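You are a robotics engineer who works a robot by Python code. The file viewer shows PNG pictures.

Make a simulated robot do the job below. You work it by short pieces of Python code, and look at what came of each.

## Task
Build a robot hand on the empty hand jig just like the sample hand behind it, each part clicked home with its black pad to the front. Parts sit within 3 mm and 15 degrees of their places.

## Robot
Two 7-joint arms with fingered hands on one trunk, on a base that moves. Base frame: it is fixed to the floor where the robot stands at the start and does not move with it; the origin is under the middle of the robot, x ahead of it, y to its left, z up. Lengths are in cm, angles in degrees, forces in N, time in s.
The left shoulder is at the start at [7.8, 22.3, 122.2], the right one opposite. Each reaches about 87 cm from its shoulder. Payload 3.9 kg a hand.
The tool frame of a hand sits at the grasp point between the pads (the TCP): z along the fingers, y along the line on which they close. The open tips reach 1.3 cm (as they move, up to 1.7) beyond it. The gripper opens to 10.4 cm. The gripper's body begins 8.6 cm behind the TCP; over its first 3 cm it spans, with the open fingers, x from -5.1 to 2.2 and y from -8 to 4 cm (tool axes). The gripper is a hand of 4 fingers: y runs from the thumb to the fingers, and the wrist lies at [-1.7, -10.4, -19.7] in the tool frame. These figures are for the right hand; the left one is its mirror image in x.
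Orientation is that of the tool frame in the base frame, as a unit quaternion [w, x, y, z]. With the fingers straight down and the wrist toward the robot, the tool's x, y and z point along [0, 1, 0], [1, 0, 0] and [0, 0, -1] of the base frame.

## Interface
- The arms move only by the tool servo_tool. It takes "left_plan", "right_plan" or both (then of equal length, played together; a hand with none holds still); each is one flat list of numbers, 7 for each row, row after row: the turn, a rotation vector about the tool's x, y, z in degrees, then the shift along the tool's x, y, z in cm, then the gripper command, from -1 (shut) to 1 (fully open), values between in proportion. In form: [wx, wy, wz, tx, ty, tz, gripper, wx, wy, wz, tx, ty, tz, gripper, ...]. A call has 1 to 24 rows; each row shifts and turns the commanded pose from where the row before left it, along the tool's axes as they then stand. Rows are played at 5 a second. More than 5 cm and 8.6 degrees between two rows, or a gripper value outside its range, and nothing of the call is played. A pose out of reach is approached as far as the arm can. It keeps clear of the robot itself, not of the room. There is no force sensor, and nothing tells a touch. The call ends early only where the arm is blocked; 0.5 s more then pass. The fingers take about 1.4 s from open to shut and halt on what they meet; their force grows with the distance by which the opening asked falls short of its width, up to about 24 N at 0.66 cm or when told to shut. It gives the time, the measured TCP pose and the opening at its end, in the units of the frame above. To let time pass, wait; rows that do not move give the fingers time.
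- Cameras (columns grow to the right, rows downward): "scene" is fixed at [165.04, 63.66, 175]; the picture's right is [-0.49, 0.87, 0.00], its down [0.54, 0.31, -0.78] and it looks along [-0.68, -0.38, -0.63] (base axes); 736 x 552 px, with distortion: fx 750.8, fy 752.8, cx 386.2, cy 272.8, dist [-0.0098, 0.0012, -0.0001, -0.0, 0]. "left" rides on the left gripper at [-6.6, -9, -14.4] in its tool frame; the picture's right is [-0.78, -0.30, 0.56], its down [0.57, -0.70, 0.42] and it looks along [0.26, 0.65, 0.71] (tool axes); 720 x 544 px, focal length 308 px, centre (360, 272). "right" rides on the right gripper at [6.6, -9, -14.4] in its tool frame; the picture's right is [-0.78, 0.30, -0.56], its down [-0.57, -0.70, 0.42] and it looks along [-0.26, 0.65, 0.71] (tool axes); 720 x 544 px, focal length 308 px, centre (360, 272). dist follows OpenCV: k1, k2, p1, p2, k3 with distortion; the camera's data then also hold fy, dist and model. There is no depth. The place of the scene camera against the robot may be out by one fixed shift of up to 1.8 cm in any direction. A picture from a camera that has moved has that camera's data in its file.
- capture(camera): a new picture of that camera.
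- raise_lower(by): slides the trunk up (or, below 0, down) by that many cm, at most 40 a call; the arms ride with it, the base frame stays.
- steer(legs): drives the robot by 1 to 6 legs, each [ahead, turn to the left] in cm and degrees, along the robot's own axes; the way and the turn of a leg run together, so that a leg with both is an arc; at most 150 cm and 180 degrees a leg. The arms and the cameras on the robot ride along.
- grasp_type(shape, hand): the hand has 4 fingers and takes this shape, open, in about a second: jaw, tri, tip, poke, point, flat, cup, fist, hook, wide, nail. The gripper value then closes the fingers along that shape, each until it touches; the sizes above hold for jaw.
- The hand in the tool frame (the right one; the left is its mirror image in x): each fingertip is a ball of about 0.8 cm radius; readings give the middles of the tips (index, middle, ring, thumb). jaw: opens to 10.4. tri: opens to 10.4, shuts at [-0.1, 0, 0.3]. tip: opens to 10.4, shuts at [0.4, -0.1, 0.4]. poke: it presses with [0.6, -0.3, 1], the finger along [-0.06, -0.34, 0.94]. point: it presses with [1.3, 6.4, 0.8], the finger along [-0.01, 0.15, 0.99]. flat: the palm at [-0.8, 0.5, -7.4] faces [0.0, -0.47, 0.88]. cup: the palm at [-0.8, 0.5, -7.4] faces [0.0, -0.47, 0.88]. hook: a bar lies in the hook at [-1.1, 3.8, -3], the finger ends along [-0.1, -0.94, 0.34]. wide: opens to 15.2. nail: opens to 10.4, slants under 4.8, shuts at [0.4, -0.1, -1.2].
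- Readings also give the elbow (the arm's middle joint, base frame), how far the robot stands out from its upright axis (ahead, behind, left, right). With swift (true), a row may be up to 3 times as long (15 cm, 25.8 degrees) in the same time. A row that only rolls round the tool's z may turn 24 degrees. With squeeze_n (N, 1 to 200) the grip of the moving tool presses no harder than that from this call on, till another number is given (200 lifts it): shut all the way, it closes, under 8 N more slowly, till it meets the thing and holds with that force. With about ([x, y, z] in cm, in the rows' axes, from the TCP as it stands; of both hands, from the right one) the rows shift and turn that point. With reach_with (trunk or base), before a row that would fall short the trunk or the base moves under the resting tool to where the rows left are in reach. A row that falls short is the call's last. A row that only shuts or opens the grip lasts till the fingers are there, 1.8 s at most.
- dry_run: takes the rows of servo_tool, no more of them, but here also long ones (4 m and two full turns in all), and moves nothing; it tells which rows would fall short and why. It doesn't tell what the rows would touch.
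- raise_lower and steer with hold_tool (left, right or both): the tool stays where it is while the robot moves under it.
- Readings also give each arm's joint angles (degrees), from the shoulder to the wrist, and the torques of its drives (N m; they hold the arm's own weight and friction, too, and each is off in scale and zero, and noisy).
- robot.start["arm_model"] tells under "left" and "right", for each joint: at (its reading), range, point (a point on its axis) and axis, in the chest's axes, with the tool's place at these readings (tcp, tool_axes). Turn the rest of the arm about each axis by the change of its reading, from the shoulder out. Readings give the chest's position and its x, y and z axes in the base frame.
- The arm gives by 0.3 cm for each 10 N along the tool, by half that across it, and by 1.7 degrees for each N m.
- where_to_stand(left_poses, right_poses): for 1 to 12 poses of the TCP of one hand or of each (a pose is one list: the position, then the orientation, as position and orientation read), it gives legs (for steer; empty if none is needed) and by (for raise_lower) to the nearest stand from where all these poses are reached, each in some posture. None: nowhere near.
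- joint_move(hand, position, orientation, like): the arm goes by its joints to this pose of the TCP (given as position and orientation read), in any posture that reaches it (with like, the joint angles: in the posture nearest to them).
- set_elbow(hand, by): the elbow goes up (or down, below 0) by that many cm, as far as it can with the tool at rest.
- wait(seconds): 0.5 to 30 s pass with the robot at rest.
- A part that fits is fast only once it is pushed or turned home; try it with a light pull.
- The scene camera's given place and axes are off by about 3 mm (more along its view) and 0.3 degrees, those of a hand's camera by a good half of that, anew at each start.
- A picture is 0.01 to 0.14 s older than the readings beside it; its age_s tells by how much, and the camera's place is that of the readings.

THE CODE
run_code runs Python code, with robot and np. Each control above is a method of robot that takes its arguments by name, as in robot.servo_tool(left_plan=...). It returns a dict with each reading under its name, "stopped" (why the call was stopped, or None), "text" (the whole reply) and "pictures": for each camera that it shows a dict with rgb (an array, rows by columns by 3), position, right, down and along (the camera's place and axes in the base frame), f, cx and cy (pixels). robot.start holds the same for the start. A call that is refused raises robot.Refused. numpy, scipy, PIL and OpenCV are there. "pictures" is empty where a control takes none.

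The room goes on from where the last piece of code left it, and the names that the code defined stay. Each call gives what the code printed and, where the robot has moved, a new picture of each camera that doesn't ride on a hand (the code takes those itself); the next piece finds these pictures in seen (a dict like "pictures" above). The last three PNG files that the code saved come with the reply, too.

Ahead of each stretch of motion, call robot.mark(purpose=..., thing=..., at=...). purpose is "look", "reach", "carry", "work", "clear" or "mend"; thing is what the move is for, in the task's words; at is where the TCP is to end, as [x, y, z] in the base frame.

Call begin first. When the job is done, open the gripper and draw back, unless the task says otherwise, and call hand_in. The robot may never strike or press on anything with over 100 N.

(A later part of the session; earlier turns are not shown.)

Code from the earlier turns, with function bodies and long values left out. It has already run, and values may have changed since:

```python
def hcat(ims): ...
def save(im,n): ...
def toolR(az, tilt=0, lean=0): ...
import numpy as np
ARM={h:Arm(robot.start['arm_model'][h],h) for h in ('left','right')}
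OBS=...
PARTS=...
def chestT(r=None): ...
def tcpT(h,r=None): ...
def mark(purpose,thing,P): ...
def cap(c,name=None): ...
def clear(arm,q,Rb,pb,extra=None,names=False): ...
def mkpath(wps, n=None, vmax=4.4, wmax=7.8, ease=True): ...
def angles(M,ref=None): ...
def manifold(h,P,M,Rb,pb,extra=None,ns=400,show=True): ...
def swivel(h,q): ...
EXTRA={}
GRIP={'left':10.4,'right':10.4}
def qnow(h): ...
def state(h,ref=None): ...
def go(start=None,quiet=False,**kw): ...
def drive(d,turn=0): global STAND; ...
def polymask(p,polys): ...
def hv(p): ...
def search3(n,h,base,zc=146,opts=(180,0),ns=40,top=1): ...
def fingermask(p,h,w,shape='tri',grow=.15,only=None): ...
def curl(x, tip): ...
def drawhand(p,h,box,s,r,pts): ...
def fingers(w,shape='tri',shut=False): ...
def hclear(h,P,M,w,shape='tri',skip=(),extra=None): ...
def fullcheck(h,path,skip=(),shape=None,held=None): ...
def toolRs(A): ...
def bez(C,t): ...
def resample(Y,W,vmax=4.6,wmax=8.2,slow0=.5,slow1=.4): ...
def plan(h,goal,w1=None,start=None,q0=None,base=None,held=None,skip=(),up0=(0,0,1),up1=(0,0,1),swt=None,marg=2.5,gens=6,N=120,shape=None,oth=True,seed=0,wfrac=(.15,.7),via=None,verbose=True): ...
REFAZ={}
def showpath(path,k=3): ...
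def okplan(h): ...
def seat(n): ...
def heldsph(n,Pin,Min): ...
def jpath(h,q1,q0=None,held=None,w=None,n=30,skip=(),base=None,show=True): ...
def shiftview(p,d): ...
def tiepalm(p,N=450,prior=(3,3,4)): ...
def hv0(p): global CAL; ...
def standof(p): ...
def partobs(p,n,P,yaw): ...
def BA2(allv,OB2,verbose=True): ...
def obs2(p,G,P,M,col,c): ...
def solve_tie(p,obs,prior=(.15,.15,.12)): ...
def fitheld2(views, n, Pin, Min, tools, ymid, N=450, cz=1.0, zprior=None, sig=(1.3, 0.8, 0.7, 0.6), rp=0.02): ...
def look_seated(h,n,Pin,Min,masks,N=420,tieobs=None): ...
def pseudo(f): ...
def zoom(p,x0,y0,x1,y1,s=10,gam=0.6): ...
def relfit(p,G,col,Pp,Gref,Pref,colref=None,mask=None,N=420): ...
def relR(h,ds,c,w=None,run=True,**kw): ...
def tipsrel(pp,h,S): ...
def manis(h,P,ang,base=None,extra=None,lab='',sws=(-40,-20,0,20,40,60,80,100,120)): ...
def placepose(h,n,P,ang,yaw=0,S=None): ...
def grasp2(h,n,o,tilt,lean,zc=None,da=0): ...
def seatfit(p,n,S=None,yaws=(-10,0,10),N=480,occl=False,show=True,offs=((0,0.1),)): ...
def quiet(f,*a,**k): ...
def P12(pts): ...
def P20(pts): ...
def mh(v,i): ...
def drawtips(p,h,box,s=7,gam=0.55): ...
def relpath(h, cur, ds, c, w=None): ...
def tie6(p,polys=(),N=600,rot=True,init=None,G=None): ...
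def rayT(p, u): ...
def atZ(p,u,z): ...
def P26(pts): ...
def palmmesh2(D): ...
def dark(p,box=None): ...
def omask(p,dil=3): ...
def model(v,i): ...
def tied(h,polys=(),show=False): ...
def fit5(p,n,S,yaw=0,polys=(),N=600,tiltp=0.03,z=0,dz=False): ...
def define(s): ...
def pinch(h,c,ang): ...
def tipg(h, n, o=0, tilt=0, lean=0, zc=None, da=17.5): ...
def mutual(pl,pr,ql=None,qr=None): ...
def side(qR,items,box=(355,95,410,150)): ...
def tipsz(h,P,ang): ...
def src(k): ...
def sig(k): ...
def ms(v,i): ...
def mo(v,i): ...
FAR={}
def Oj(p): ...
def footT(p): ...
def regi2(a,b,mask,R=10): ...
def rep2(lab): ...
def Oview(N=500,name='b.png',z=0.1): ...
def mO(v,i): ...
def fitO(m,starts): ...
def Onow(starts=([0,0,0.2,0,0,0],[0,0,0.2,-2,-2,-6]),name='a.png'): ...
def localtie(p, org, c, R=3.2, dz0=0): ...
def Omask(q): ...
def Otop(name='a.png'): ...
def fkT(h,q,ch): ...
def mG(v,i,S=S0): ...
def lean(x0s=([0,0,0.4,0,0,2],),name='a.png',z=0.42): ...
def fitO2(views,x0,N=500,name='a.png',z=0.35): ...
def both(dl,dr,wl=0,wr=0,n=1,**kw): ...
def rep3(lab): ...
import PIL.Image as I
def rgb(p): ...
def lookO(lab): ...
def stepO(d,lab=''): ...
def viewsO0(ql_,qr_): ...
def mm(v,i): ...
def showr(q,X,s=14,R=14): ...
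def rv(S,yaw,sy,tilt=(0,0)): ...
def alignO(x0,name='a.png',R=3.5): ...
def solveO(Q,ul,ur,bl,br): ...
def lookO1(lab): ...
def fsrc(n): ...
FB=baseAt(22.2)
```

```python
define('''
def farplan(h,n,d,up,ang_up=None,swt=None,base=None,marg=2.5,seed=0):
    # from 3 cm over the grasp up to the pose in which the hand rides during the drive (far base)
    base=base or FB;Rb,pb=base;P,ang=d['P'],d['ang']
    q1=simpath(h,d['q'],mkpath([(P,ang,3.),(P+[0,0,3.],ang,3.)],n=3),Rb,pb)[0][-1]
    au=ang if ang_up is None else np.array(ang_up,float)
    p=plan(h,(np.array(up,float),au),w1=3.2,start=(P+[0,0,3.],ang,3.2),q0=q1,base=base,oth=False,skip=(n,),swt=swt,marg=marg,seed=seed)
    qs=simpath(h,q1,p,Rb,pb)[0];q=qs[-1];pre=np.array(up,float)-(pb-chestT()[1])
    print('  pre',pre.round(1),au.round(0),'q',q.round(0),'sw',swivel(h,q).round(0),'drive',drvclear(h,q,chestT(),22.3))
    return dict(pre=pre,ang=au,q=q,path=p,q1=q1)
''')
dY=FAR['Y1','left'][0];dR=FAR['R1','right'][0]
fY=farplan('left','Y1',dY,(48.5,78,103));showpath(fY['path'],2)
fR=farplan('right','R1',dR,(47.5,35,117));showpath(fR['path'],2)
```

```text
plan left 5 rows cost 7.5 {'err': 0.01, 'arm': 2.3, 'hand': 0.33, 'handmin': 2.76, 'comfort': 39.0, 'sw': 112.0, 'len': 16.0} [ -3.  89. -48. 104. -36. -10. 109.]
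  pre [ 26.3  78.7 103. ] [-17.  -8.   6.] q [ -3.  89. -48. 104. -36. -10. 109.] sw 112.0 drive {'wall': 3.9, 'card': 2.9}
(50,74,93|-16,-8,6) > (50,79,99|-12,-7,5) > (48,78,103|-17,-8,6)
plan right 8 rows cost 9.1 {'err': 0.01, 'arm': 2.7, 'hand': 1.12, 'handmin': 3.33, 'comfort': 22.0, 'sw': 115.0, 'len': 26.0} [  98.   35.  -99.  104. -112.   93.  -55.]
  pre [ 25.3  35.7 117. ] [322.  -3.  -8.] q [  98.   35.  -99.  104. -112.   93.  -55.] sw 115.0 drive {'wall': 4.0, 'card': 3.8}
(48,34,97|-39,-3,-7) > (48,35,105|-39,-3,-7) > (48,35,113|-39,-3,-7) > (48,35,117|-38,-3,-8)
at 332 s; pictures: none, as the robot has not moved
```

```python
pL=leave('left',1.5,(fY['pre'],fY['ang']),3.2,azref=30,dxy=(0,3.2),swt=100,oth=False);showpath(pL,2)
pR=plan('right',(fR['pre'],fR['ang']),w1=3.2,start=state('right',164),swt=112,oth=False);showpath(pR,2)
print(rowclr('left',pL),rowclr('right',pR))
B0_=chestT()
qsL=simcheck('left',qnow('left'),pL,B0_,(*tcpT('left'),GRIP['left']));qsR=simcheck('right',qnow('right'),pR,B0_,(*tcpT('right'),GRIP['right']))
print(drvclear('left',qsL[-1],B0_,22.3),drvclear('right',qsR[-1],B0_,22.3))
print(fsrc('mutual'))
```

```text
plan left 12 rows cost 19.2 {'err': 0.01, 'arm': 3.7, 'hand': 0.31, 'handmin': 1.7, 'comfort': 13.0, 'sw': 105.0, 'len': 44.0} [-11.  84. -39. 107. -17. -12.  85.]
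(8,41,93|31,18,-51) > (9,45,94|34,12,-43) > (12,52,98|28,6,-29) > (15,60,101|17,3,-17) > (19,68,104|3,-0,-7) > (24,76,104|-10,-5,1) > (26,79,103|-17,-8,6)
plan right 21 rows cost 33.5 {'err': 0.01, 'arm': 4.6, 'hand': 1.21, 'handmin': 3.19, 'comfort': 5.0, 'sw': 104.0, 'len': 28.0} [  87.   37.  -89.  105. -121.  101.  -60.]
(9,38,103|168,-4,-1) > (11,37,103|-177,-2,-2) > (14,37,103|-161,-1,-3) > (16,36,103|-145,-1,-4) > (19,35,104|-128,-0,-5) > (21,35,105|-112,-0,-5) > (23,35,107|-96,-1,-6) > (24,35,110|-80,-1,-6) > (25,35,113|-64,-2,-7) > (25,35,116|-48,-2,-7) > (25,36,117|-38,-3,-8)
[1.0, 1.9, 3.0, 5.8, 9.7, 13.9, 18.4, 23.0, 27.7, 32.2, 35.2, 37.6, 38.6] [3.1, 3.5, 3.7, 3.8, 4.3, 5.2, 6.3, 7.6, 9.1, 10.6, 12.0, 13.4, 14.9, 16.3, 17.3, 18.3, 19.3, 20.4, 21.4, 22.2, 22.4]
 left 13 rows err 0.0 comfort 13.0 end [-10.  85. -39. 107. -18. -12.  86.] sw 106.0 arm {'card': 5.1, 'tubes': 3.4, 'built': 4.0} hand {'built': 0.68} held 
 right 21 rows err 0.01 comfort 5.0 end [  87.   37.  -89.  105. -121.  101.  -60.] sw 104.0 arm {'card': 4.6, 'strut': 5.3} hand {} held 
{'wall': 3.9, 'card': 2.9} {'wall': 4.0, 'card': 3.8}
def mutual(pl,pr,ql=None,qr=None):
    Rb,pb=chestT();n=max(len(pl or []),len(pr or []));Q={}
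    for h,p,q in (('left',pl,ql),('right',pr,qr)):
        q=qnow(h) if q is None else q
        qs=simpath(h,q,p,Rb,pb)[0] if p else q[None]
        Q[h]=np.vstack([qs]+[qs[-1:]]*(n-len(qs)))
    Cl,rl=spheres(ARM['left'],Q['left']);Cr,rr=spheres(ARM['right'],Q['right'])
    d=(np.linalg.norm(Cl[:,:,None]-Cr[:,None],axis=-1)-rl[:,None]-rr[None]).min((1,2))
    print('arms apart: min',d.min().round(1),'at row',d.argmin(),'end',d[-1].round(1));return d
at 332 s; pictures: none, as the robot has not moved
```

```python
d=mutual(pL,pR);print(d.round(0));print(qsR[::3].round(0))
n=len(pR);pLL=pL+[pL[-1]]*(n-len(pL))
if d.min()>2 and dry2(left=pLL,right=pR):
    mark('reach','yellow long segment and red long segment',fR['pre'])
    r=go(left=pLL,right=pR)
    print(drvclear('left',qnow('left'),chestT(),22.3),drvclear('right',qnow('right'),chestT(),22.3))
```

```text
arms apart: min 5.4 at row 0 end 27.5
[ 5.  6.  6.  8. 10. 13. 16. 17. 19. 21. 24. 26. 27. 27. 27. 28. 28. 28. 28. 28. 27.]
[[  38.   34.  -66.   90.  -92.   92.   66.]
 [  47.   30.  -70.   82.  -94.  101.   46.]
 [  55.   26.  -75.   76.  -99.  107.   23.]
 [  62.   24.  -80.   74. -105.  110.    1.]
 [  70.   26.  -84.   79. -110.  110.  -19.]
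 [  78.   29.  -87.   88. -115.  108.  -37.]
 [  85.   35.  -89.  101. -119.  104.  -53.]]
dry: every row is in reach |  | 
left P[ 26.51  78.51 103.18] ang[-17.   -8.5   5.4] w3.27 sw104 q[-12.  84. -37. 109. -13. -12.  80.] zc145.7 {'card': 5.0} err[ 0.2  -0.18  0.18] [-0.2 -0.1 -0. ]
right P[ 25.44  35.87 116.69] ang[-38.4  -2.6  -7.7] w3.35 sw116 q[  99.   35. -100.  104. -112.   92.  -55.] zc145.7 {} err[ 0.13  0.17 -0.31] [-0.1  0.2  0. ]
{'wall': 3.8, 'card': 2.9} {'wall': 4.0, 'card': 3.5}
at 337 s; pictures: scene
```

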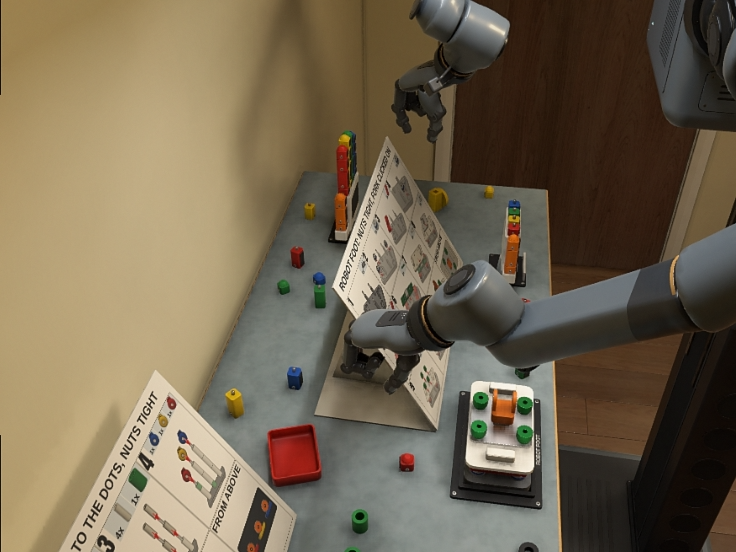

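```python
NB=chestT()
mark('reach','yellow long segment and red long segment',dR['P'])
r=drive(21.5);print(r['stopped'] if r else None,chestT()[1].round(2),np.degrees(np.arctan2(chestT()[0][1,0],chestT()[0][0,0])).round(2))
pl,vl_,tl=see('left','Y1');pr,vr_,tr=see('right','R1')
print(vl_,vr_,PARTS['Y1'],PARTS['R1'])
save(hcat(list(tl)+list(tr)),'a.png')
I.fromarray(np.hstack([pl['rgb'],pr['rgb']])).save('b.png')
```

```text
drive None [ 0.  41.1 -0.9] [ -0.45  40.96 145.78] -0.92
left P[ 46.36  78.65 103.35] ang[-16.1  -8.5   5.5] w3.26 sw104 q[-12.  84. -37. 108. -13. -12.  80.] zc145.8 {'card': 3.4, 'card2': 5.8}
right P[ 45.9   35.91 116.87] ang[-37.6  -2.7  -7.6] w3.35 sw116 q[  99.   35. -100.  104. -112.   92.  -55.] zc145.8 {'wall': 5.9}
None [ -0.45  40.96 145.78] -0.92
Y1 [ 49.35  72.14 -35.14   4.2 ] dev 0.0 45.7
R1 [ 48.49  34.48 159.5    3.8 ] dev 0.0 14.6
[ 49.35  72.14 -35.14   4.2   -0.     0.  ] [ 48.49  34.48 159.5    3.8   -0.     0.  ] (np.float64(49.38126132386982), np.float64(72.24904025254645), np.float64(-35.95971592957478), 88.5) (48.59, 34.49, 160.7, 88)
at 339 s; pictures: scene, a.png, b.png
```

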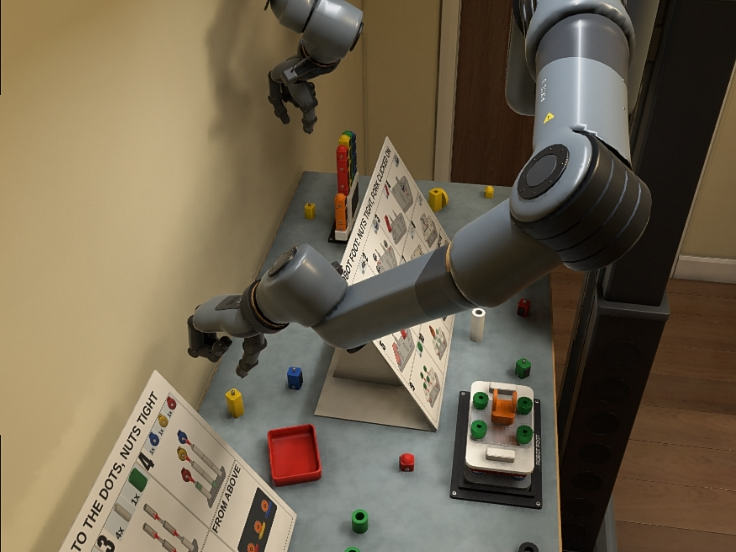

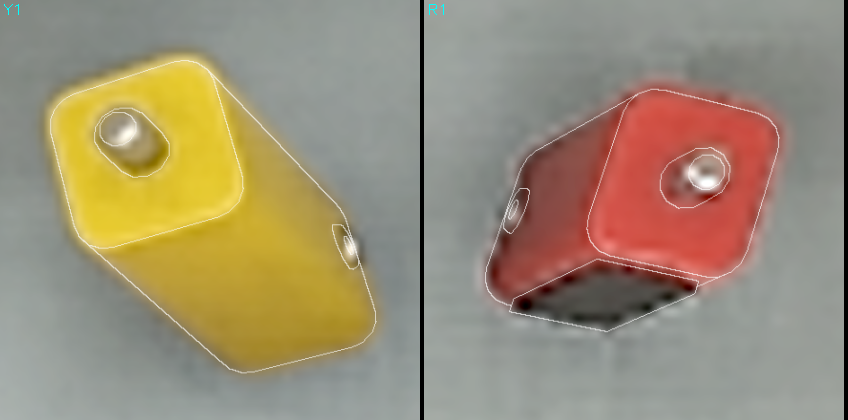

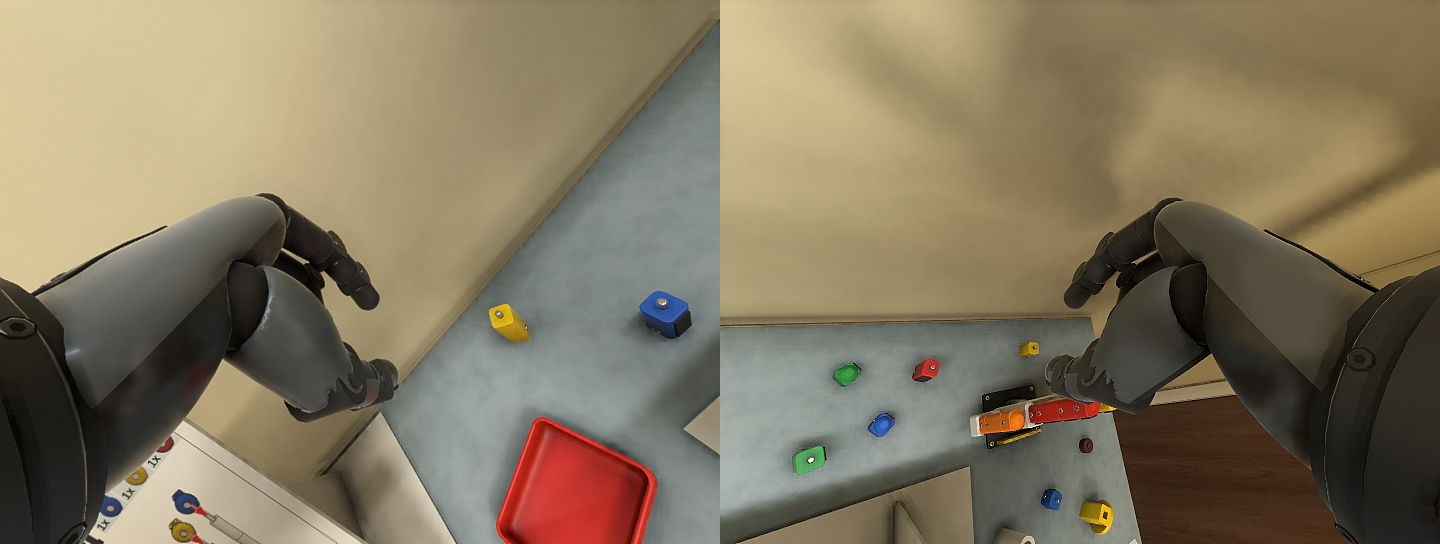

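```python
PARTS['Y1']=(49.36,72.18,-35.5,0);PARTS['R1']=(48.52,34.48,160.,0)
gY=tipg('left','Y1',0,-6,8);gR=tipg('right','R1',180,-3,-8);print(gY,gR)
sL=state('left',-17);sR=state('right',gR[1][0]);print(sL,sR)
pL=plan('left',(gY[0]+[0,0,3],gY[1]),w1=3.3,start=sL,skip=('Y1',),oth=False,marg=2.5);showpath(pL,2)
pR=plan('right',(gR[0]+[0,0,3],gR[1]),w1=3.3,start=sR,skip=('R1',),oth=False,marg=2.5);showpath(pR,2)
B0_=chestT()
for h,p,g,n in (('left',pL,gY,'Y1'),('right',pR,gR,'R1')):
    simcheck(h,qnow(h),list(p)+[(g[0],toolR(*g[1]),3.)],B0_,(*tcpT(h),GRIP[h]),skip=(n,))
mutual(pL,pR);
```

```text
(array([49.59, 72.41, 88.58]), array([-16.51,  -8.27,   5.62])) (array([48.34, 34.2 , 88.18]), array([320.9 ,  -5.45,  -6.59]))
(array([ 46.36,  78.65, 103.35]), array([-16.06,  -8.53,   5.48]), np.float64(3.2)) (array([ 45.9 ,  35.91, 116.87]), array([322.39,  -2.71,  -7.6 ]), np.float64(3.2))
plan left 5 rows cost 17.5 {'err': 0.01, 'arm': 0.9, 'hand': 0.2, 'handmin': 2.64, 'comfort': 35.0, 'sw': 83.0, 'len': 18.0} [  2.  58. -50.  88. -18. -15.  73.]
(47,80,103|-14,-7,4) > (50,78,95|-8,-7,5) > (50,72,92|-17,-8,6)
plan right 8 rows cost 9.5 {'err': 0.01, 'arm': 2.1, 'hand': 1.14, 'handmin': 3.32, 'comfort': 23.0, 'sw': 117.0, 'len': 26.0} [  72.   12. -114.   67. -131.   75.  -50.]
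(46,35,112|-40,-2,-7) > (47,34,104|-42,-1,-7) > (48,34,96|-42,-3,-7) > (48,34,91|-39,-5,-7)
 left 6 rows err 0.01 comfort 38.0 end [  1.  52. -47.  80. -22. -12.  71.] sw 78.0 arm {'table': 4.8, 'wall': 2.8, 'card': 0.8, 'strut': 4.9, 'card2': 3.6} hand {'table': 2.06, 'wall': 2.39, 'card': 2.11} held 
 right 9 rows err 0.01 comfort 24.0 end [  68.    9. -115.   60. -133.   73.  -51.] sw 117.0 arm {'table': 4.6, 'wall': 3.3, 'card': 2.1, 'strut': 5.8, 'sample': 3.6} hand {'table': 1.78, 'card': 2.28} held 
arms apart: min 18.3 at row 7 end 18.3
at 339 s; pictures: none, as the robot has not moved
```

```python
Rb,pb=chestT()
for t,l in ((-6,8),(-6,16),(-6,24),(-12,8),(-12,16),(0,16),(0,8),(-6,0),(-6,-10)):
    P,ang=tipg('left','Y1',0,t,l);M=toolR(*ang);q=manifold('left',P,M,Rb,pb,EXTRA,300,False);sw=swivel('left',q);D=clear(ARM['left'],q,Rb,pb,EXTRA,names=True)
    Dh=hclear('left',P,M,3.2,'tip',skip=('Y1',))
    s=''
    for w in (40,55,70,85,100,115):
        k=np.abs(sw-w).argmin();s+=' %.0f:%.1f/%.1f'%(sw[k],D['card'][k],min(D['wall'][k],D['card2'][k]))
    print(t,l,s,{k:round(v,1) for k,v in Dh.items() if v<4})
```

```text
-6 8  39:3.0/2.9 55:-3.0/2.9 69:2.9/2.9 86:3.1/2.9 100:2.9/2.9 116:2.9/2.9 {'table': 2.0, 'wall': 2.9, 'card': 3.1, 'loose': 4.0}
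-6 16  40:-3.7/3.7 55:-2.7/3.7 69:-0.3/3.7 84:1.1/3.7 101:1.1/3.7 114:1.0/3.7 {'table': 2.0, 'wall': 3.5, 'card': 1.1, 'strut': 2.8, 'loose': 4.0}
-6 24  40:-3.4/4.5 55:-2.2/4.5 69:-0.4/4.5 86:-0.3/4.5 100:-0.3/4.5 115:-0.3/4.5 {'table': 2.0, 'wall': 3.8, 'card': -0.2, 'strut': 1.0, 'loose': 3.9}
-12 8  41:3.5/3.7 56:-2.3/3.7 67:2.8/3.7 96:3.3/3.7 101:3.3/3.7 115:2.2/3.7 {'table': 1.8, 'wall': 3.5, 'card': 3.6, 'loose': 3.7}
-12 16  39:-3.3/4.4 55:1.0/4.4 74:1.4/4.4 87:1.4/4.4 100:1.4/4.4 115:-0.5/4.4 {'table': 1.8, 'wall': 3.9, 'card': 1.6, 'strut': 3.2, 'loose': 3.7}
0 16  40:1.2/3.0 55:1.1/3.0 70:-2.1/3.0 86:-0.2/3.0 100:1.1/3.0 115:1.2/3.0 {'table': 2.2, 'wall': 3.0, 'card': 1.2, 'strut': 3.0}
0 8  39:-3.2/2.2 55:-3.6/2.2 69:2.8/2.2 85:2.8/2.2 99:2.8/2.2 115:2.9/2.2 {'table': 2.3, 'wall': 2.2, 'card': 3.0}
-6 0  44:5.2/2.2 56:-1.6/2.2 72:-0.4/2.2 85:2.2/2.2 91:5.3/2.2 118:5.2/2.2 {'table': 2.1, 'wall': 2.2}
-6 -10  39:6.1/1.4 55:6.1/1.4 68:6.1/1.4 85:1.9/1.4 100:3.9/1.4 100:4.6/1.4 {'table': 2.2, 'wall': 1.4}
at 339 s; pictures: none, as the robot has not moved
```

```python
res={}
for t,l in ((-6,0),(-10,0),(-10,-6),(-6,4)):
    g=tipg('left','Y1',0,t,l)
    p=plan('left',(g[0]+[0,0,3],g[1]),w1=3.3,start=sL,skip=('Y1',),oth=False,marg=2.5,verbose=False)
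    qs=simcheck('left',qnow('left'),list(p)+[(g[0],toolR(*g[1]),3.)],B0_,(*tcpT('left'),GRIP['left']),skip=('Y1',),lab=str((t,l)));res[t,l]=(g,p);showpath(p,1)
```

```text
(-6, 0) left 6 rows err 0.01 comfort 37.0 end [  7.  57. -55.  80.  -7.  -7.  69.] sw 87.0 arm {'table': 4.9, 'wall': 2.2, 'card': 2.3, 'card2': 5.6} hand {'table': 2.12, 'wall': 2.23, 'card': 2.03} held 
(48,78,103|-14,-8,4) > (49,78,99|-10,-5,2) > (50,76,96|-11,-5,-0) > (50,73,93|-15,-5,-2) > (50,72,92|-17,-6,-2)
(-10, 0) left 6 rows err 0.01 comfort 38.0 end [  1.  52. -47.  78. -13.  -2.  68.] sw 80.0 arm {'table': 4.6, 'wall': 2.7, 'card': 2.7, 'card2': 4.1} hand {'table': 1.96} held 
(47,79,102|-16,-7,3) > (48,79,99|-15,-7,-1) > (49,77,95|-15,-8,-2) > (50,74,93|-16,-9,-3) > (50,72,92|-17,-9,-3)
(-10, -6) left 6 rows err 0.01 comfort 39.0 end [  7.  56. -54.  76.  -7.   3.  73.] sw 88.0 arm {'table': 4.7, 'wall': 2.2, 'card': 2.7, 'card2': 4.6} hand {'table': 2.01, 'wall': 2.22, 'card': 2.46} held 
(47,78,102|-16,-9,2) > (48,78,99|-17,-9,-3) > (49,76,95|-17,-9,-6) > (49,74,92|-17,-8,-8) > (50,72,91|-17,-8,-9)
(-6, 4) left 6 rows err 0.01 comfort 39.0 end [  4.  54. -51.  80. -15.  -9.  71.] sw 82.0 arm {'table': 4.8, 'wall': 2.5, 'card': 1.7, 'strut': 6.0, 'card2': 3.5} hand {'table': 2.09, 'card': 2.13} held 
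(47,80,102|-14,-8,5) > (48,80,98|-13,-7,4) > (49,77,95|-14,-7,3) > (50,74,93|-16,-7,2) > (50,72,92|-17,-7,2)
at 339 s; pictures: none, as the robot has not moved
```

```python
gY,pL=res[-10,0]
k=5
pLa=mkpath([sL,(pL[1][0],angles(pL[1][1],-17),3.3),(pL[2][0],angles(pL[2][1],-17),3.3)],n=k)
simcheck('left',qnow('left'),pLa,B0_,(*tcpT('left'),GRIP['left']),skip=('Y1',))
if dry2(left=pLa,right=pR[:k]):
    mark('reach','yellow long segment and red long segment',gR[0])
    go(left=pLa,right=pR[:k])
    for h,p,g,n in (('left',pL[3:],gY,'Y1'),('right',pR[k:],gR,'R1')):
        simcheck(h,qnow(h),list(p)+[(g[0],toolR(*g[1]),3.)],chestT(),(*tcpT(h),GRIP[h]),skip=(n,))
```

```text
left 5 rows err 0.01 comfort 38.0 end [  3.  69. -51.  90.  -6.  -5.  75.] sw 96.0 arm {'wall': 2.8, 'card': 2.7, 'card2': 4.0} hand {} held 
dry: every row is in reach |  | 
left P[49.99 77.02 94.71] ang[-15.1  -7.3  -2.4] w3.37 sw96 q[  3.  69. -50.  90.  -6.  -5.  74.] zc145.7 {'wall': 2.2, 'card': 3.4, 'card2': 4.5} err[ 0.56  0.21 -0.45] [-0.1  0.3  0.1]
right P[48.17 34.1  99.54] ang[-42.2  -1.5  -7.3] w3.43 sw116 q[  82.   23. -109.   83. -123.   81.  -50.] zc145.7 {'wall': 3.4} err[ 0.23  0.19 -0.16] [-0.1  0.4  0.1]
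 left 3 rows err 0.01 comfort 56.0 end [ -0.  53. -46.  79. -12.  -3.  68.] sw 80.0 arm {'table': 4.6, 'wall': 2.7, 'card': 2.8} hand {'table': 1.96, 'wall': 2.29} held 
 right 4 rows err 0.01 comfort 31.0 end [  68.    9. -115.   61. -133.   73.  -50.] sw 117.0 arm {'table': 4.6, 'wall': 3.3, 'card': 2.1, 'strut': 5.8, 'sample': 3.6} hand {'table': 1.78, 'card': 2.28} held
at 340 s; pictures: scene
```

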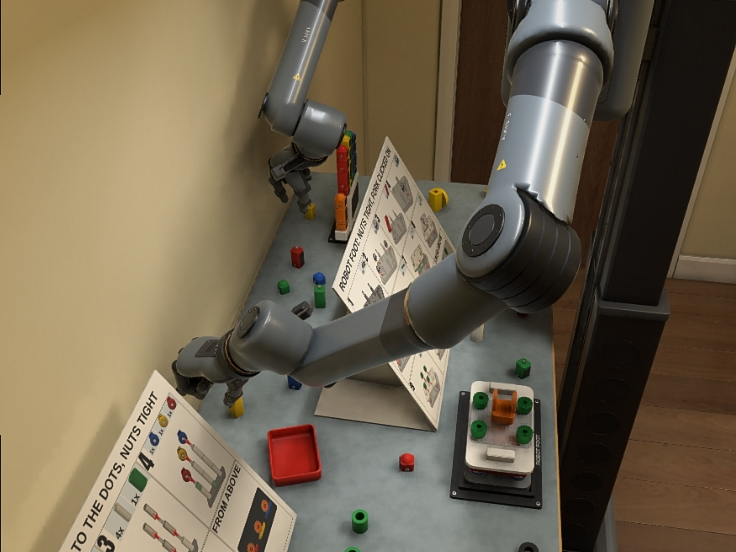

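```python
define('''
def down2(jobs,w=3.1,via=None):
    # jobs: {hand:(n,o,tilt,lean,zc)}; both hands go down to their grasps together
    paths={};start={};info={}
    for h,(n,o,t,l,zc) in jobs.items():
        p,v,ts=see(h,n);PARTS[n]=(v[0],v[1],v[2],0);g=tipg(h,n,o,t,l,zc);P,M=p['tool'];A=angles(M,g[1][0]);wps=[(P,A,GRIP[h])]
        if via and h in via: wps+=[(x,g[1],w+0.2) for x in via[h]]
        dz=P[2]-g[0][2]
        if dz>4.2: wps.append((g[0]+[0,0,3.0],g[1],w+0.2))
        wps+=[(g[0]+[0,0,1.6],g[1],w+0.1),(g[0],g[1],w)];info[h]=(wps,g);start[h]=(P,M)
    k=max(len(mkpath(x[0],vmax=2.6)) for x in info.values());k=max(k,4)
    for h,(wps,g) in info.items():
        paths[h]=mkpath(wps,n=k,vmax=3.0);simcheck(h,qnow(h),paths[h],chestT(),(*start[h],GRIP[h]),skip=(jobs[h][0],))
    return paths,start,{h:x[1] for h,x in info.items()}
def check2(jobs):
    out={};tiles=[]
    for h,(n,o,t,l,zc) in jobs.items():
        p,v,ts=see(h,n);P,M=p['tool'];y0=PARTS[n][2];PARTS[n]=(v[0],v[1],v[2],0);g=tipg(h,n,o,t,l,zc);e=M.T@(g[0]-P)
        print(h,'grip error in tool',e.round(2),'T',(g[0]-P).round(2),'yaw',round(v[2]-y0,1));out[h]=(p,v,g[0]-P);tiles+=list(ts)
    save(hcat(tiles),'a.png');return out
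def shut2(jobs,out,sq=18,occ=None):
    kw={h:[(*tcpT(h),0)] for h in jobs};go(quiet=True,squeeze_n=sq,**kw);ts=[]
    for h,(n,*_) in jobs.items(): ts+=gripfit(h,n,out[h][0],out[h][1],occ=(occ or {}).get(h))
    save(hcat(ts),'a.png')
''')
jobs={'left':('Y1',0,-9,0,None),'right':('R1',180,-4,-8,None)}
paths,start,gs=down2(jobs,via={'left':[np.array([49.75,74.0,92.9])]})
showpath(paths['left'],1);showpath(paths['right'],1)
```

```text
Y1 [ 49.36  72.17 -36.33   4.2 ] dev 0.0 98.0
R1 [ 48.58  34.46 160.67   3.8 ] dev 0.0 30.5
 left 6 rows err 0.01 comfort 55.0 end [  2.  54. -48.  79. -11.  -3.  68.] sw 82.0 arm {'table': 4.7, 'wall': 2.2, 'card': 3.0, 'card2': 5.1} hand {'table': 1.99, 'wall': 2.15} held 
 right 6 rows err 0.01 comfort 30.0 end [  68.    9. -116.   62. -134.   73.  -49.] sw 117.0 arm {'table': 4.5, 'wall': 3.5, 'card': 1.6, 'strut': 5.5, 'sample': 3.5} hand {'table': 1.73, 'card': 1.78} held 
(50,76,94|-16,-8,-3) > (50,75,93|-17,-8,-3) > (50,73,92|-18,-9,-3) > (50,72,91|-18,-9,-3) > (50,72,89|-18,-9,-3) > (50,72,89|-18,-9,-3)
(48,34,98|-41,-3,-7) > (48,34,96|-40,-5,-7) > (48,34,94|-39,-6,-6) > (48,34,91|-38,-6,-6) > (48,34,89|-38,-6,-6) > (48,34,88|-38,-6,-6)
at 340 s; pictures: none, as the robot has not moved
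```

```python
jobs={'left':('Y1',0,-9,0,None),'right':('R1',180,-1,-8,None)}
paths,start,gs=down2(jobs,via={'left':[np.array([49.75,74.0,92.9])]})
if dry2(**paths):
    mark('reach','yellow long segment and red long segment',gs['right'][0])
    r=go(start=start,**paths);out=check2(jobs)
```

```text
Y1 [ 49.36  72.17 -36.39   4.2 ] dev 0.0 93.8
R1 [ 48.58  34.46 160.51   3.8 ] dev 0.0 31.4
 left 6 rows err 0.01 comfort 55.0 end [  2.  54. -48.  79. -11.  -3.  68.] sw 82.0 arm {'table': 4.7, 'wall': 2.2, 'card': 3.0, 'card2': 5.1} hand {'table': 1.99, 'wall': 2.15} held 
 right 6 rows err 0.01 comfort 32.0 end [  68.   10. -114.   61. -132.   72.  -52.] sw 117.0 arm {'table': 4.7, 'wall': 3.3, 'card': 2.5, 'sample': 3.8} hand {'table': 1.85} held 
dry: every row is in reach |  | 
left P[49.3  72.52 88.64] ang[-17.6  -8.4  -2.7] w3.16 sw82 q[  1.  54. -48.  80. -11.  -3.  67.] zc145.8 {'table': 4.9, 'wall': 2.9, 'card': 3.1} err[-0.31  0.07  0.11] [0.3 0.  0. ]
right P[48.67 34.13 88.27] ang[-38.7  -3.8  -7.1] w3.17 sw117 q[  69.   10. -115.   61. -132.   71.  -52.] zc145.8 {'table': 4.8, 'wall': 3.1, 'card': 3.9, 'sample': 4.0} err[ 0.26 -0.04  0.09] [-0.  -0.2 -0.1]
Y1 [ 49.32  72.2  -37.71   4.2 ] dev 0.0 162.7
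left grip error in tool [0.02 0.22 0.15] T [ 0.24 -0.06 -0.11] yaw -1.3
R1 [ 48.75  34.42 160.06   3.8 ] dev 0.0 40.3
right grip error in tool [-0.03 -0.09 -0.01] T [-0.09  0.03  0.01] yaw -0.5
at 342 s; pictures: scene, a.png
```

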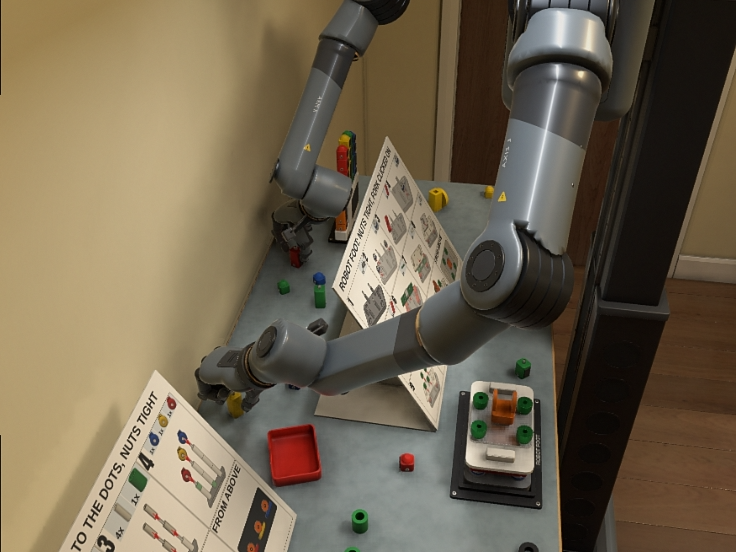

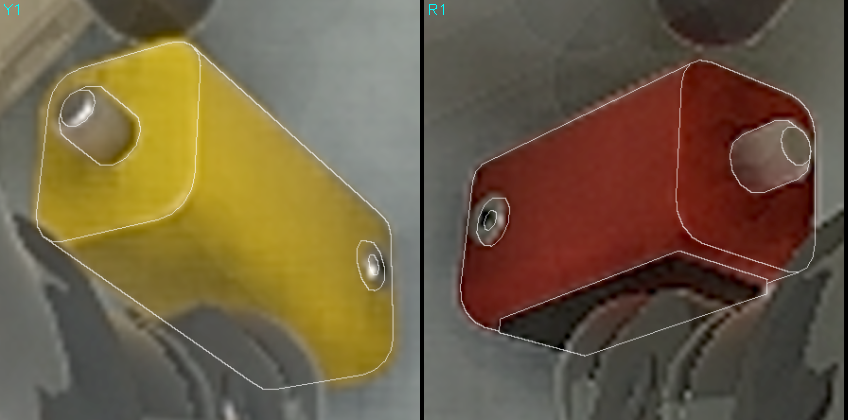

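```python
shut2(jobs,out,sq=18);lag('left');lag('right')
```

```text
tips [-0.77  1.3   0.33] [ 0.26 -1.83  0.22] w 1.67
held Y1 d [ 0.24 -0.02 -0.  ] [-1.3 -0.4  2.3] costs [(112, 2), (113, 4), (114, 4)] | bottom rel seat [ 41.16  40.64 -13.09] rot [ -1.8   0.  140. ]
 in hand: shift [0.23 0.06 0.01] turn [ 0.4 -1.3 -2.3] tips in part [[1.44, -0.15, 3.52], [-1.83, -0.4, 3.2]]
tips [0.77 1.4  0.29] [-0.16 -1.53  0.22] w 1.83
held R1 d [-0.17  0.35 -0.  ] [ 1.7  0.6 -6. ] costs [(28, -6), (28, -6), (31, -7)] | bottom rel seat [ 40.5   -0.07 -12.99] rot [  1.4   2.  -14.1]
 in hand: shift [-0.17  0.23 -0.02] turn [-0.9 -2.2  5.8] tips in part [[-1.35, -0.05, 2.88], [1.7, -0.41, 2.75]]
 off aim left [ 0.03 -0.02 -0.01]; off aim right [0.   0.03 0.03];
at 344 s; pictures: scene, a.png
```

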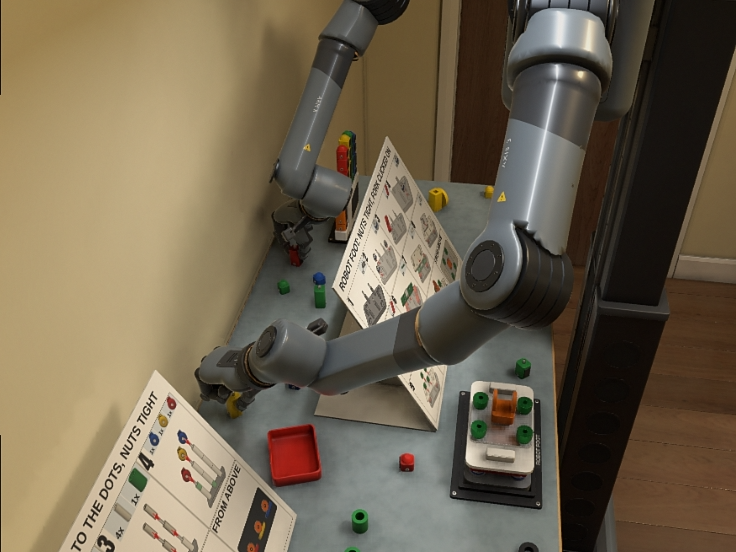

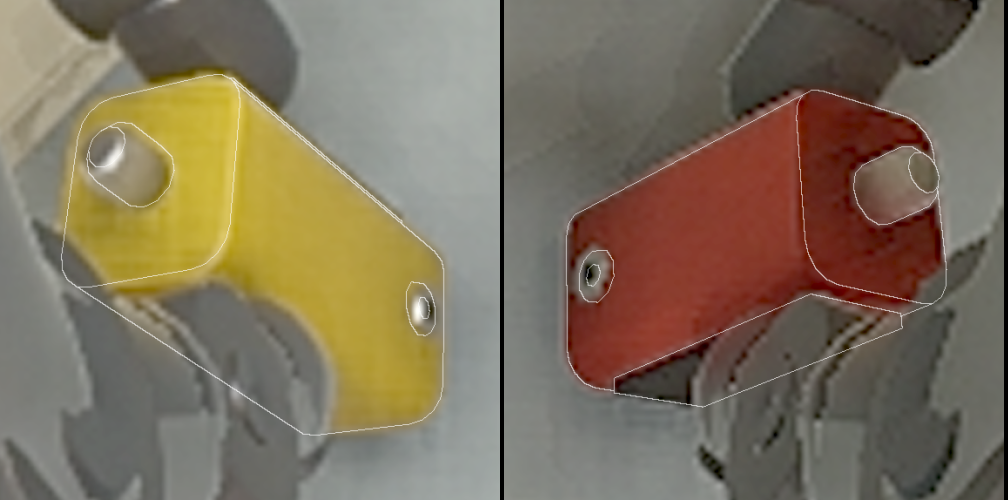

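```python
define('''
def lift(h,up,ang=None,dz=2.5,swt=None,**kw):
    n,Pin,Min=HELD[h];s=state(h,REFAZ.get(h));ang=s[1] if ang is None else np.array(ang,float)
    p=leave(h,dz,(np.array(up,float),ang),2.0,w0=2.0,held=heldsph(n,Pin,Min),skip=(n,),oth=False,swt=swt,**kw);p=[(P,M,0) for P,M,w in p]
    qs=simcheck(h,qnow(h),p,chestT(),(*tcpT(h),2.),skip=(n,),held=HELD[h]);print('  drive',drvclear(h,qs[-1],chestT(),-23,held=HELD[h],w=2.0));return p,qs[-1]
def pad2(a,b):
    n=max(len(a),len(b));return list(a)+[a[-1]]*(n-len(a)),list(b)+[b[-1]]*(n-len(b))
''')
REFAZ['left']=-17;REFAZ['right']=330
pL,qL_=lift('left',(47,78.5,106),(-25,-8,0));showpath(pL,1)
pR,qR_=lift('right',(45,35,118.5),(332,-4,-5));showpath(pR,1)
```

```text
plan left 5 rows cost 10.8 {'err': 0.01, 'arm': 2.4, 'hand': 1.36, 'handmin': 2.64, 'comfort': 36.0, 'sw': 112.0, 'len': 17.0} [ -7.  92. -41. 108.  -4.   2.  77.]
 left 7 rows err 0.01 comfort 36.0 end [ -7.  92. -41. 108.  -4.   2.  77.] sw 112.0 arm {'table': 5.8, 'wall': 2.8, 'card': 2.6, 'card2': 4.9} hand {'table': 2.43, 'card': 2.33} held {'table': 1.0, 'loose': 5.9}
  drive {'card2': 5.8, 'wall': 4.9, 'card': 4.3}
(49,73,90|-18,-8,-3) > (49,73,91|-18,-8,-3) > (49,74,93|-19,-9,-3) > (49,76,96|-22,-9,-3) > (49,78,100|-24,-9,-2) > (48,78,105|-25,-8,-0) > (47,78,106|-25,-8,0)
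plan right 8 rows cost 10.1 {'err': 0.01, 'arm': 2.5, 'hand': 1.67, 'handmin': 3.41, 'comfort': 28.0, 'sw': 119.0, 'len': 28.0} [ 104.   41. -103.  115. -115.   87.  -56.]
 right 10 rows err 0.01 comfort 28.0 end [ 104.   41. -103.  115. -115.   87.  -56.] sw 119.0 arm {'table': 5.8, 'wall': 3.1, 'card': 2.5, 'sample': 4.1} hand {'table': 2.26} held {'table': 1.1, 'loose': 5.2}
  drive {'card': 3.3}
(49,34,89|-39,-4,-7) > (49,34,91|-39,-4,-7) > (49,34,93|-39,-4,-7) > (48,34,97|-38,-4,-7) > (48,35,101|-37,-4,-7) > (47,35,105|-36,-4,-7) > (46,35,109|-34,-4,-7) > (46,35,114|-31,-4,-6) > (45,35,117|-29,-4,-5) > (45,35,118|-28,-4,-5)
at 344 s; pictures: none, as the robot has not moved
```

```python
a,b=pad2(pL,pR)
if dry2(left=a,right=b):
    mark('carry','yellow long segment and red long segment',b[-1][0]);go(left=a,right=b)
    D=[drvclear(h,qnow(h),chestT(),-23,held=HELD[h],w=2.0) for h in ('left','right')];print(D)
    if min(min(d.values()) for d in D)>2.2:
        mark('carry','yellow long segment and red long segment',seat('R1')+[0,0,3]);drive(-20.3)
    ts=[]
    for h in ('left','right'):
        n,Pin,Min=HELD[h];q=hv(cap(h));a_,b_,t=fitH(h,n,[polymask(q,hm(h))],Pin,Min,q['tool'],pri=(2,2,8,0.05,0.05,0.01));inhand(h,n,a_,b_,Pin,Min);HELD[h]=(n,a_,b_);ts+=t
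    save(hcat(ts),'a.png')
```

```text
dry: every row is in reach |  | 
left P[ 47.05  78.35 106.18] ang[-25.3  -8.4  -0.2] w1.65 sw112 q[ -8.  92. -40. 108.  -2.   2.  75.] zc145.5 {'wall': 4.8} err[ 0.05 -0.15  0.18] [-0.3 -0.3 -0.3]
right P[ 45.05  35.16 118.54] ang[-27.9  -3.8  -4.8] w1.87 sw119 q[ 104.   41. -102.  115. -115.   87.  -56.] zc145.5 {} err[0.05 0.16 0.04] [0.2 0.1 0.1]
[{'wall': 4.8, 'card': 4.0}, {'card': 3.4}]
drive None [-20.1  41.4  -0.5] [-20.28  41.39 145.52] -0.8
left P[ 26.64  78.73 106.35] ang[-25.2  -8.4  -0.2] w1.65 sw112 q[ -8.  92. -40. 108.  -2.   2.  75.] zc145.5 {}
right P[ 24.59  35.62 118.63] ang[-27.8  -3.8  -4.8] w1.75 sw119 q[ 104.   41. -102.  115. -115.   87.  -56.] zc145.5 {}
held Y1 d [-0.2  -0.18 -0.19] [-1.3 -1.5 -5.4] costs [(108, -5), (108, -6), (110, -6)] | bottom rel seat [18.25 46.82  4.74] rot [ -3.3  -0.3 137.5]
 in hand: shift [-0.32 -0.11 -0.18] turn [-1.5 -1.8  5.2] tips in part [[1.56, -0.04, 3.3], [-1.63, -0.25, 3.13]]
held R1 d [ 0.1  -0.02 -0.01] [0.1 0.3 5.3] costs [(73, 5), (74, 5), (95, 4)] | bottom rel seat [16.58  1.64 17.44] rot [ 3.5  0.3 -8.4]
 in hand: shift [ 0.15  0.   -0.02] turn [-0.6  0.8 -5.2] tips in part [[-1.29, -0.15, 2.74], [1.86, -0.39, 2.86]]
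at 348 s; pictures: scene, a.png
```

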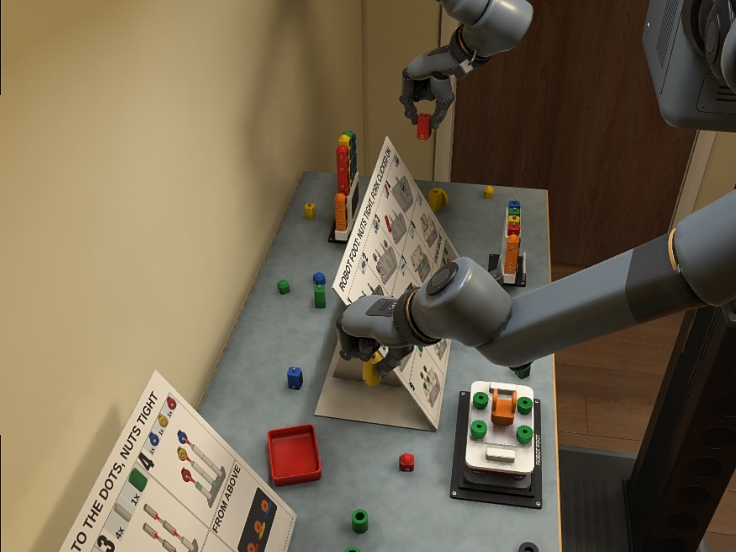

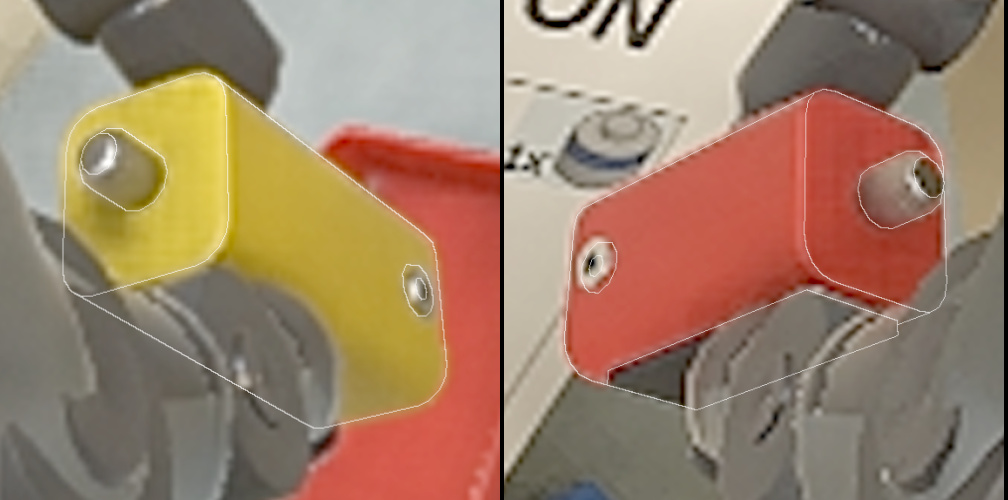

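```python
define('''
CAMT={'left':(np.array([-6.6,-9,-14.4]),np.array([[-0.78,-0.30,0.56],[0.57,-0.70,0.42],[0.26,0.65,0.71]])),'right':(np.array([6.6,-9,-14.4]),np.array([[-0.78,0.30,-0.56],[-0.57,-0.70,0.42],[-0.26,0.65,0.71]]))}
def ownmask(h,held=None):
    p=hv(cap(h));return cv2.dilate((handocc(h,p,held)['occ']>0).astype(np.uint8),np.ones((21,21),np.uint8))
def waitpose(h,targets,gOther,qOther,Xs,Ys,Zs,azs,tls=((-8,0),),held=None,top=5,near=None,wother=2.0,mask=None):
    c0,A=CAMT[h];m=ownmask(h,held) if mask is None else mask;o=oth(h);Co,ro=handsph(o,gOther,w=wother);Ao,ra=armsph(o,qOther,chestT());k=np.linalg.norm(Ao-gOther[0],axis=1)>9
    Co=np.vstack([Co,Ao[k]]);ro=np.r_[ro,ra[k]];out=[]
    for az in azs:
      for t,l in tls:
        M=toolR(az,t,l);C0,r0=handsph(h,(np.zeros(3),M),w=2.0);C0=np.vstack([C0,M@c0,M@[-1.7*ARM[h].m,-10.4,-19.7],M@[0,0,3.]]);r0=np.r_[r0,3,6,1.5]
        for X in Xs:
          for Y in Ys:
            for Z in Zs:
                P=np.array([X,Y,Z],float);cam=P+M@c0;ok=True
                for T in targets:
                    d=A@(M.T@(T-cam));u=d[:2]/max(d[2],1e-3)*308+[360,272]
                    if d[2]<5 or not(30<u[0]<690 and 30<u[1]<514) or m[int(u[1]),int(u[0])]: ok=False;break
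                    e=(T-cam);L=np.linalg.norm(e);e/=L;s=np.clip((Co-cam)@e,0,L-0.3)
                    if (np.linalg.norm(cam+s[:,None]*e-Co,axis=1)-ro).min()<0.1: ok=False;break
                if not ok: continue
                cl=(np.linalg.norm((C0+P)[:,None]-Co[None],axis=-1)-r0[:,None]-ro[None]).min()
                if cl<3.5: continue
                D=hclear(h,P,M,2.0,'tip');dm=min(D.values())
                if dm<4: continue
                e=targets[0]-cam;L=np.linalg.norm(e);sens=np.hypot(e[0],e[1])/L/L*308
                out.append((sens-(0.08*np.linalg.norm(P-near[0])+0.012*abs(az-near[1]) if near else 0),P,(az,t,l),round(cl,1),round(dm,1),cam.round(0),round(sens,1)))
    out.sort(key=lambda x:-x[0])
    for x in out[:top]: print(x[1:])
    return out
''')
pR=carryplan('right',hover=1.6,azref=341,oth=False,swt=115)
qsR=simcheck('right',qnow('right'),pR,chestT(),(*tcpT('right'),2.),skip=('R1',),held=HELD['right'])
gO=(pR[-1][0]-[0,0,1.6],pR[-1][1]);S=seat('R1')
W=waitpose('left',[S+[0,1,0.6],S+[0,1,-1.0]],gO,qsR[-1],np.arange(2,22,3),np.arange(42,64,3),np.arange(96,112,3),(-161,-140,-120,-100,-80,-60),tls=((-8,0),(-8,-15),(-8,15)),held=HELD['left'],near=(np.array([8.3,32,104]),-161),top=8)
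```

```text
plan right 7 rows cost 9.1 {'err': 0.01, 'arm': 4.9, 'hand': 0.0, 'handmin': 0.72, 'comfort': 19.0, 'sw': 109.0, 'len': 23.0} [  88.   13. -118.  120. -133.   96.  -26.]
   from [332.  -4.  -5.] to [340.  -6.  -8.]
(23,36,117|-29,-4,-6) > (17,37,112|-30,-6,-8) > (11,35,106|-25,-6,-8) > (8,34,103|-20,-6,-8)
 right 7 rows err 0.01 comfort 19.0 end [  88.   13. -118.  120. -133.   96.  -26.] sw 109.0 arm {'self': 5.0} hand {} held {'built': 1.2}
(array([17., 45., 96.]), (-60, -8, 15), np.float64(3.8), 4.4, array([  3.,  50., 107.]), np.float64(15.7))
(array([17., 48., 96.]), (-60, -8, 15), np.float64(6.3), 4.0, array([  3.,  53., 107.]), np.float64(14.1))
(array([17., 45., 96.]), (-80, -8, 15), np.float64(5.9), 4.6, array([  6.,  54., 107.]), np.float64(13.7))
(array([14., 45., 96.]), (-60, -8, 0), np.float64(4.1), 4.1, array([  3.,  51., 109.]), np.float64(13.3))
(array([ 2., 45., 96.]), (-161, -8, 15), np.float64(5.2), 6.4, array([  9.,  58., 107.]), np.float64(12.1))
(array([ 5., 45., 96.]), (-161, -8, 15), np.float64(4.2), 4.8, array([ 12.,  58., 107.]), np.float64(12.0))
(array([14., 42., 96.]), (-60, -8, -15), np.float64(3.9), 4.3, array([  6.,  50., 110.]), np.float64(12.9))
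(array([17., 45., 96.]), (-100, -8, 15), np.float64(6.9), 4.0, array([  9.,  57., 107.]), np.float64(12.2))
at 348 s; pictures: none, as the robot has not moved
```

```python
for x in [w for w in W if w[2][0]<=-140 and w[1][2]>=99][:6]: print(x[1:])
wl=[w for w in W if w[2][0]<=-140 and w[1][2]>=99][0]
n,Pin,Min=HELD['left']
pL=plan('left',(wl[1],np.array(wl[2],float)),w1=2,start=(*state('left',-25)[:2],2.0),held=heldsph(n,Pin,Min),skip=(n,),oth=False,swt=100);showpath(pL,2);pL=[(P,M,0) for P,M,w in pL]
qsL=simcheck('left',qnow('left'),pL,chestT(),(*tcpT('left'),2.),skip=('Y1',),held=HELD['left']);print(qsL[::3].round(0))
mutual(pL,pR);
```

```text
(array([ 2., 48., 99.]), (-161, -8, 15), np.float64(3.8), 9.9, array([  9.,  61., 110.]), np.float64(10.1))
(array([ 5., 48., 99.]), (-161, -8, 15), np.float64(5.0), 8.5, array([ 12.,  61., 110.]), np.float64(10.1))
(array([ 2., 48., 99.]), (-161, -8, 0), np.float64(4.1), 8.7, array([ 10.,  58., 112.]), np.float64(10.1))
(array([ 5., 48., 99.]), (-161, -8, 0), np.float64(4.3), 7.4, array([ 13.,  58., 112.]), np.float64(10.0))
(array([ 17.,  42., 102.]), (-140, -8, 15), np.float64(3.7), 6.0, array([ 19.,  56., 113.]), np.float64(9.5))
(array([ 5., 51., 99.]), (-161, -8, -15), np.float64(5.6), 8.6, array([ 14.,  57., 113.]), np.float64(9.6))
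plan left 19 rows cost 29.6 {'err': 0.01, 'arm': 5.4, 'hand': 1.61, 'handmin': 3.58, 'comfort': 23.0, 'sw': 94.0, 'len': 42.0} [  50.   56. -101.  105.  -66.   51.   48.]
(27,79,107|-29,-8,0) > (24,75,106|-44,-7,3) > (19,68,104|-58,-5,7) > (15,62,102|-74,-3,10) > (11,58,102|-90,-3,12) > (8,54,102|-106,-4,13) > (6,52,102|-121,-4,14) > (4,50,101|-137,-6,14) > (2,49,101|-152,-7,15) > (2,48,99|-161,-8,15)
 left 19 rows err 0.01 comfort 23.0 end [  50.   56. -100.  105.  -66.   51.   48.] sw 94.0 arm {'card': 5.5} hand {} held {'card': 3.5}
[[  -5.   94.  -42.  108.   -3.    6.   74.]
 [   4.   94.  -55.  113.  -17.    9.   69.]
 [  22.   91.  -80.  120.  -39.    6.   69.]
 [  37.   85.  -95.  121.  -55.   12.   70.]
 [  43.   77.  -98.  119.  -63.   26.   65.]
 [  48.   66.  -99.  113.  -65.   41.   56.]
 [  50.   56. -100.  105.  -66.   51.   48.]]
arms apart: min 2.6 at row 16 end 3.8
at 348 s; pictures: none, as the robot has not moved
```

```python
W=waitpose('left',[S+[0,1,0.6],S+[0,1,-1.0]],gO,qsR[-1],[5,6,7],[50,51],[99,100],(-161,),tls=((-8,-5),),held=HELD['left'],top=3)
wl=max(W,key=lambda w:w[3]+0.3*w[1][2]);print(wl)
pL=plan('left',(wl[1],np.array(wl[2],float)),w1=2,start=(*state('left',-25)[:2],2.0),held=heldsph(n,Pin,Min),skip=(n,),oth=False,swt=100);pL=[(P,M,0) for P,M,w in pL]
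qsL=simcheck('left',qnow('left'),pL,chestT(),(*tcpT('left'),2.),skip=('Y1',),held=HELD['left'])
pR2=mkpath([(tcpT('right')[0],state('right',335)[1],0)]+[(P,angles(M,335),0) for P,M,w in pR[1::2]]+[(pR[-1][0],angles(pR[-1][1],335),0)],n=11)
simcheck('right',qnow('right'),pR2,chestT(),(*tcpT('right'),2.),skip=('R1',),held=HELD['right'])
a,b=pad2(pL,pR2);d=mutual(a,b)
if d.min()>3.3 and dry2(left=a,right=b):
    mark('carry',label('R1'),gO[0]);go(left=a,right=b)
    cur=measure('right',second='left')
```

```text
(array([ 5., 50., 99.]), (-161, -8, -5), np.float64(5.7), 8.4, array([ 14.,  59., 113.]), np.float64(9.6))
(array([ 6., 50., 99.]), (-161, -8, -5), np.float64(5.6), 7.9, array([ 15.,  59., 113.]), np.float64(9.6))
(array([ 7., 50., 99.]), (-161, -8, -5), np.float64(5.7), 7.4, array([ 16.,  59., 113.]), np.float64(9.5))
(np.float64(9.018509025585834), array([  7.,  51., 100.]), (-161, -8, -5), np.float64(6.5), 8.4, array([ 16.,  60., 114.]), np.float64(9.0))
plan left 19 rows cost 27.9 {'err': 0.01, 'arm': 3.8, 'hand': 0.3, 'handmin': 2.41, 'comfort': 35.0, 'sw': 96.0, 'len': 36.0} [ 57.  49. -99.  94. -66.  69.  63.]
 left 19 rows err 0.01 comfort 35.0 end [ 57.  49. -98.  94. -66.  69.  63.] sw 96.0 arm {'card': 3.6, 'strut': 5.5} hand {} held {'card': 2.2, 'tubes': 5.8}
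 right 11 rows err 0.01 comfort 19.0 end [  88.   13. -118.  120. -133.   96.  -26.] sw 109.0 arm {'self': 4.9} hand {} held {'built': 1.2}
arms apart: min 6.3 at row 16 end 6.5
dry: every row is in reach |  | 
left P[ 7.23 51.08 99.79] ang[-160.9   -8.1   -4.8] w1.59 sw96 q[ 57.  49. -99.  93. -65.  69.  63.] zc145.5 {'card': 4.5} err[ 0.23  0.08 -0.21] [-0.2  0.1  0.1]
right P[  8.35  34.16 102.66] ang[-19.6  -5.7  -8. ] w1.76 sw109 q[  88.   13. -119.  120. -132.   95.  -26.] zc145.5 {'self': 5.8} err[ 0.28  0.06 -0.13] [-0.1 -0.1 -0. ]
tie [ 0.13 -0.55 -0.47] [-0.1 -0.   1.2] sd [0.1  0.15 0.22] {'O3': [0.8, 0.2], 'R0': [-2.4, 0.2], 'Y0': [-0.4, -0.3], 'G0': [3.5, 0.9], 'B0': [-1.1, -2.2]} tool [  9.48  35.35 101.48]
Traceback (most recent call last):
  File "code359", line 10, in <module>
    cur=measure('right',second='left')
UnboundLocalError: cannot access local variable 'x' where it is not associated with a value
at 353 s; pictures: scene
```

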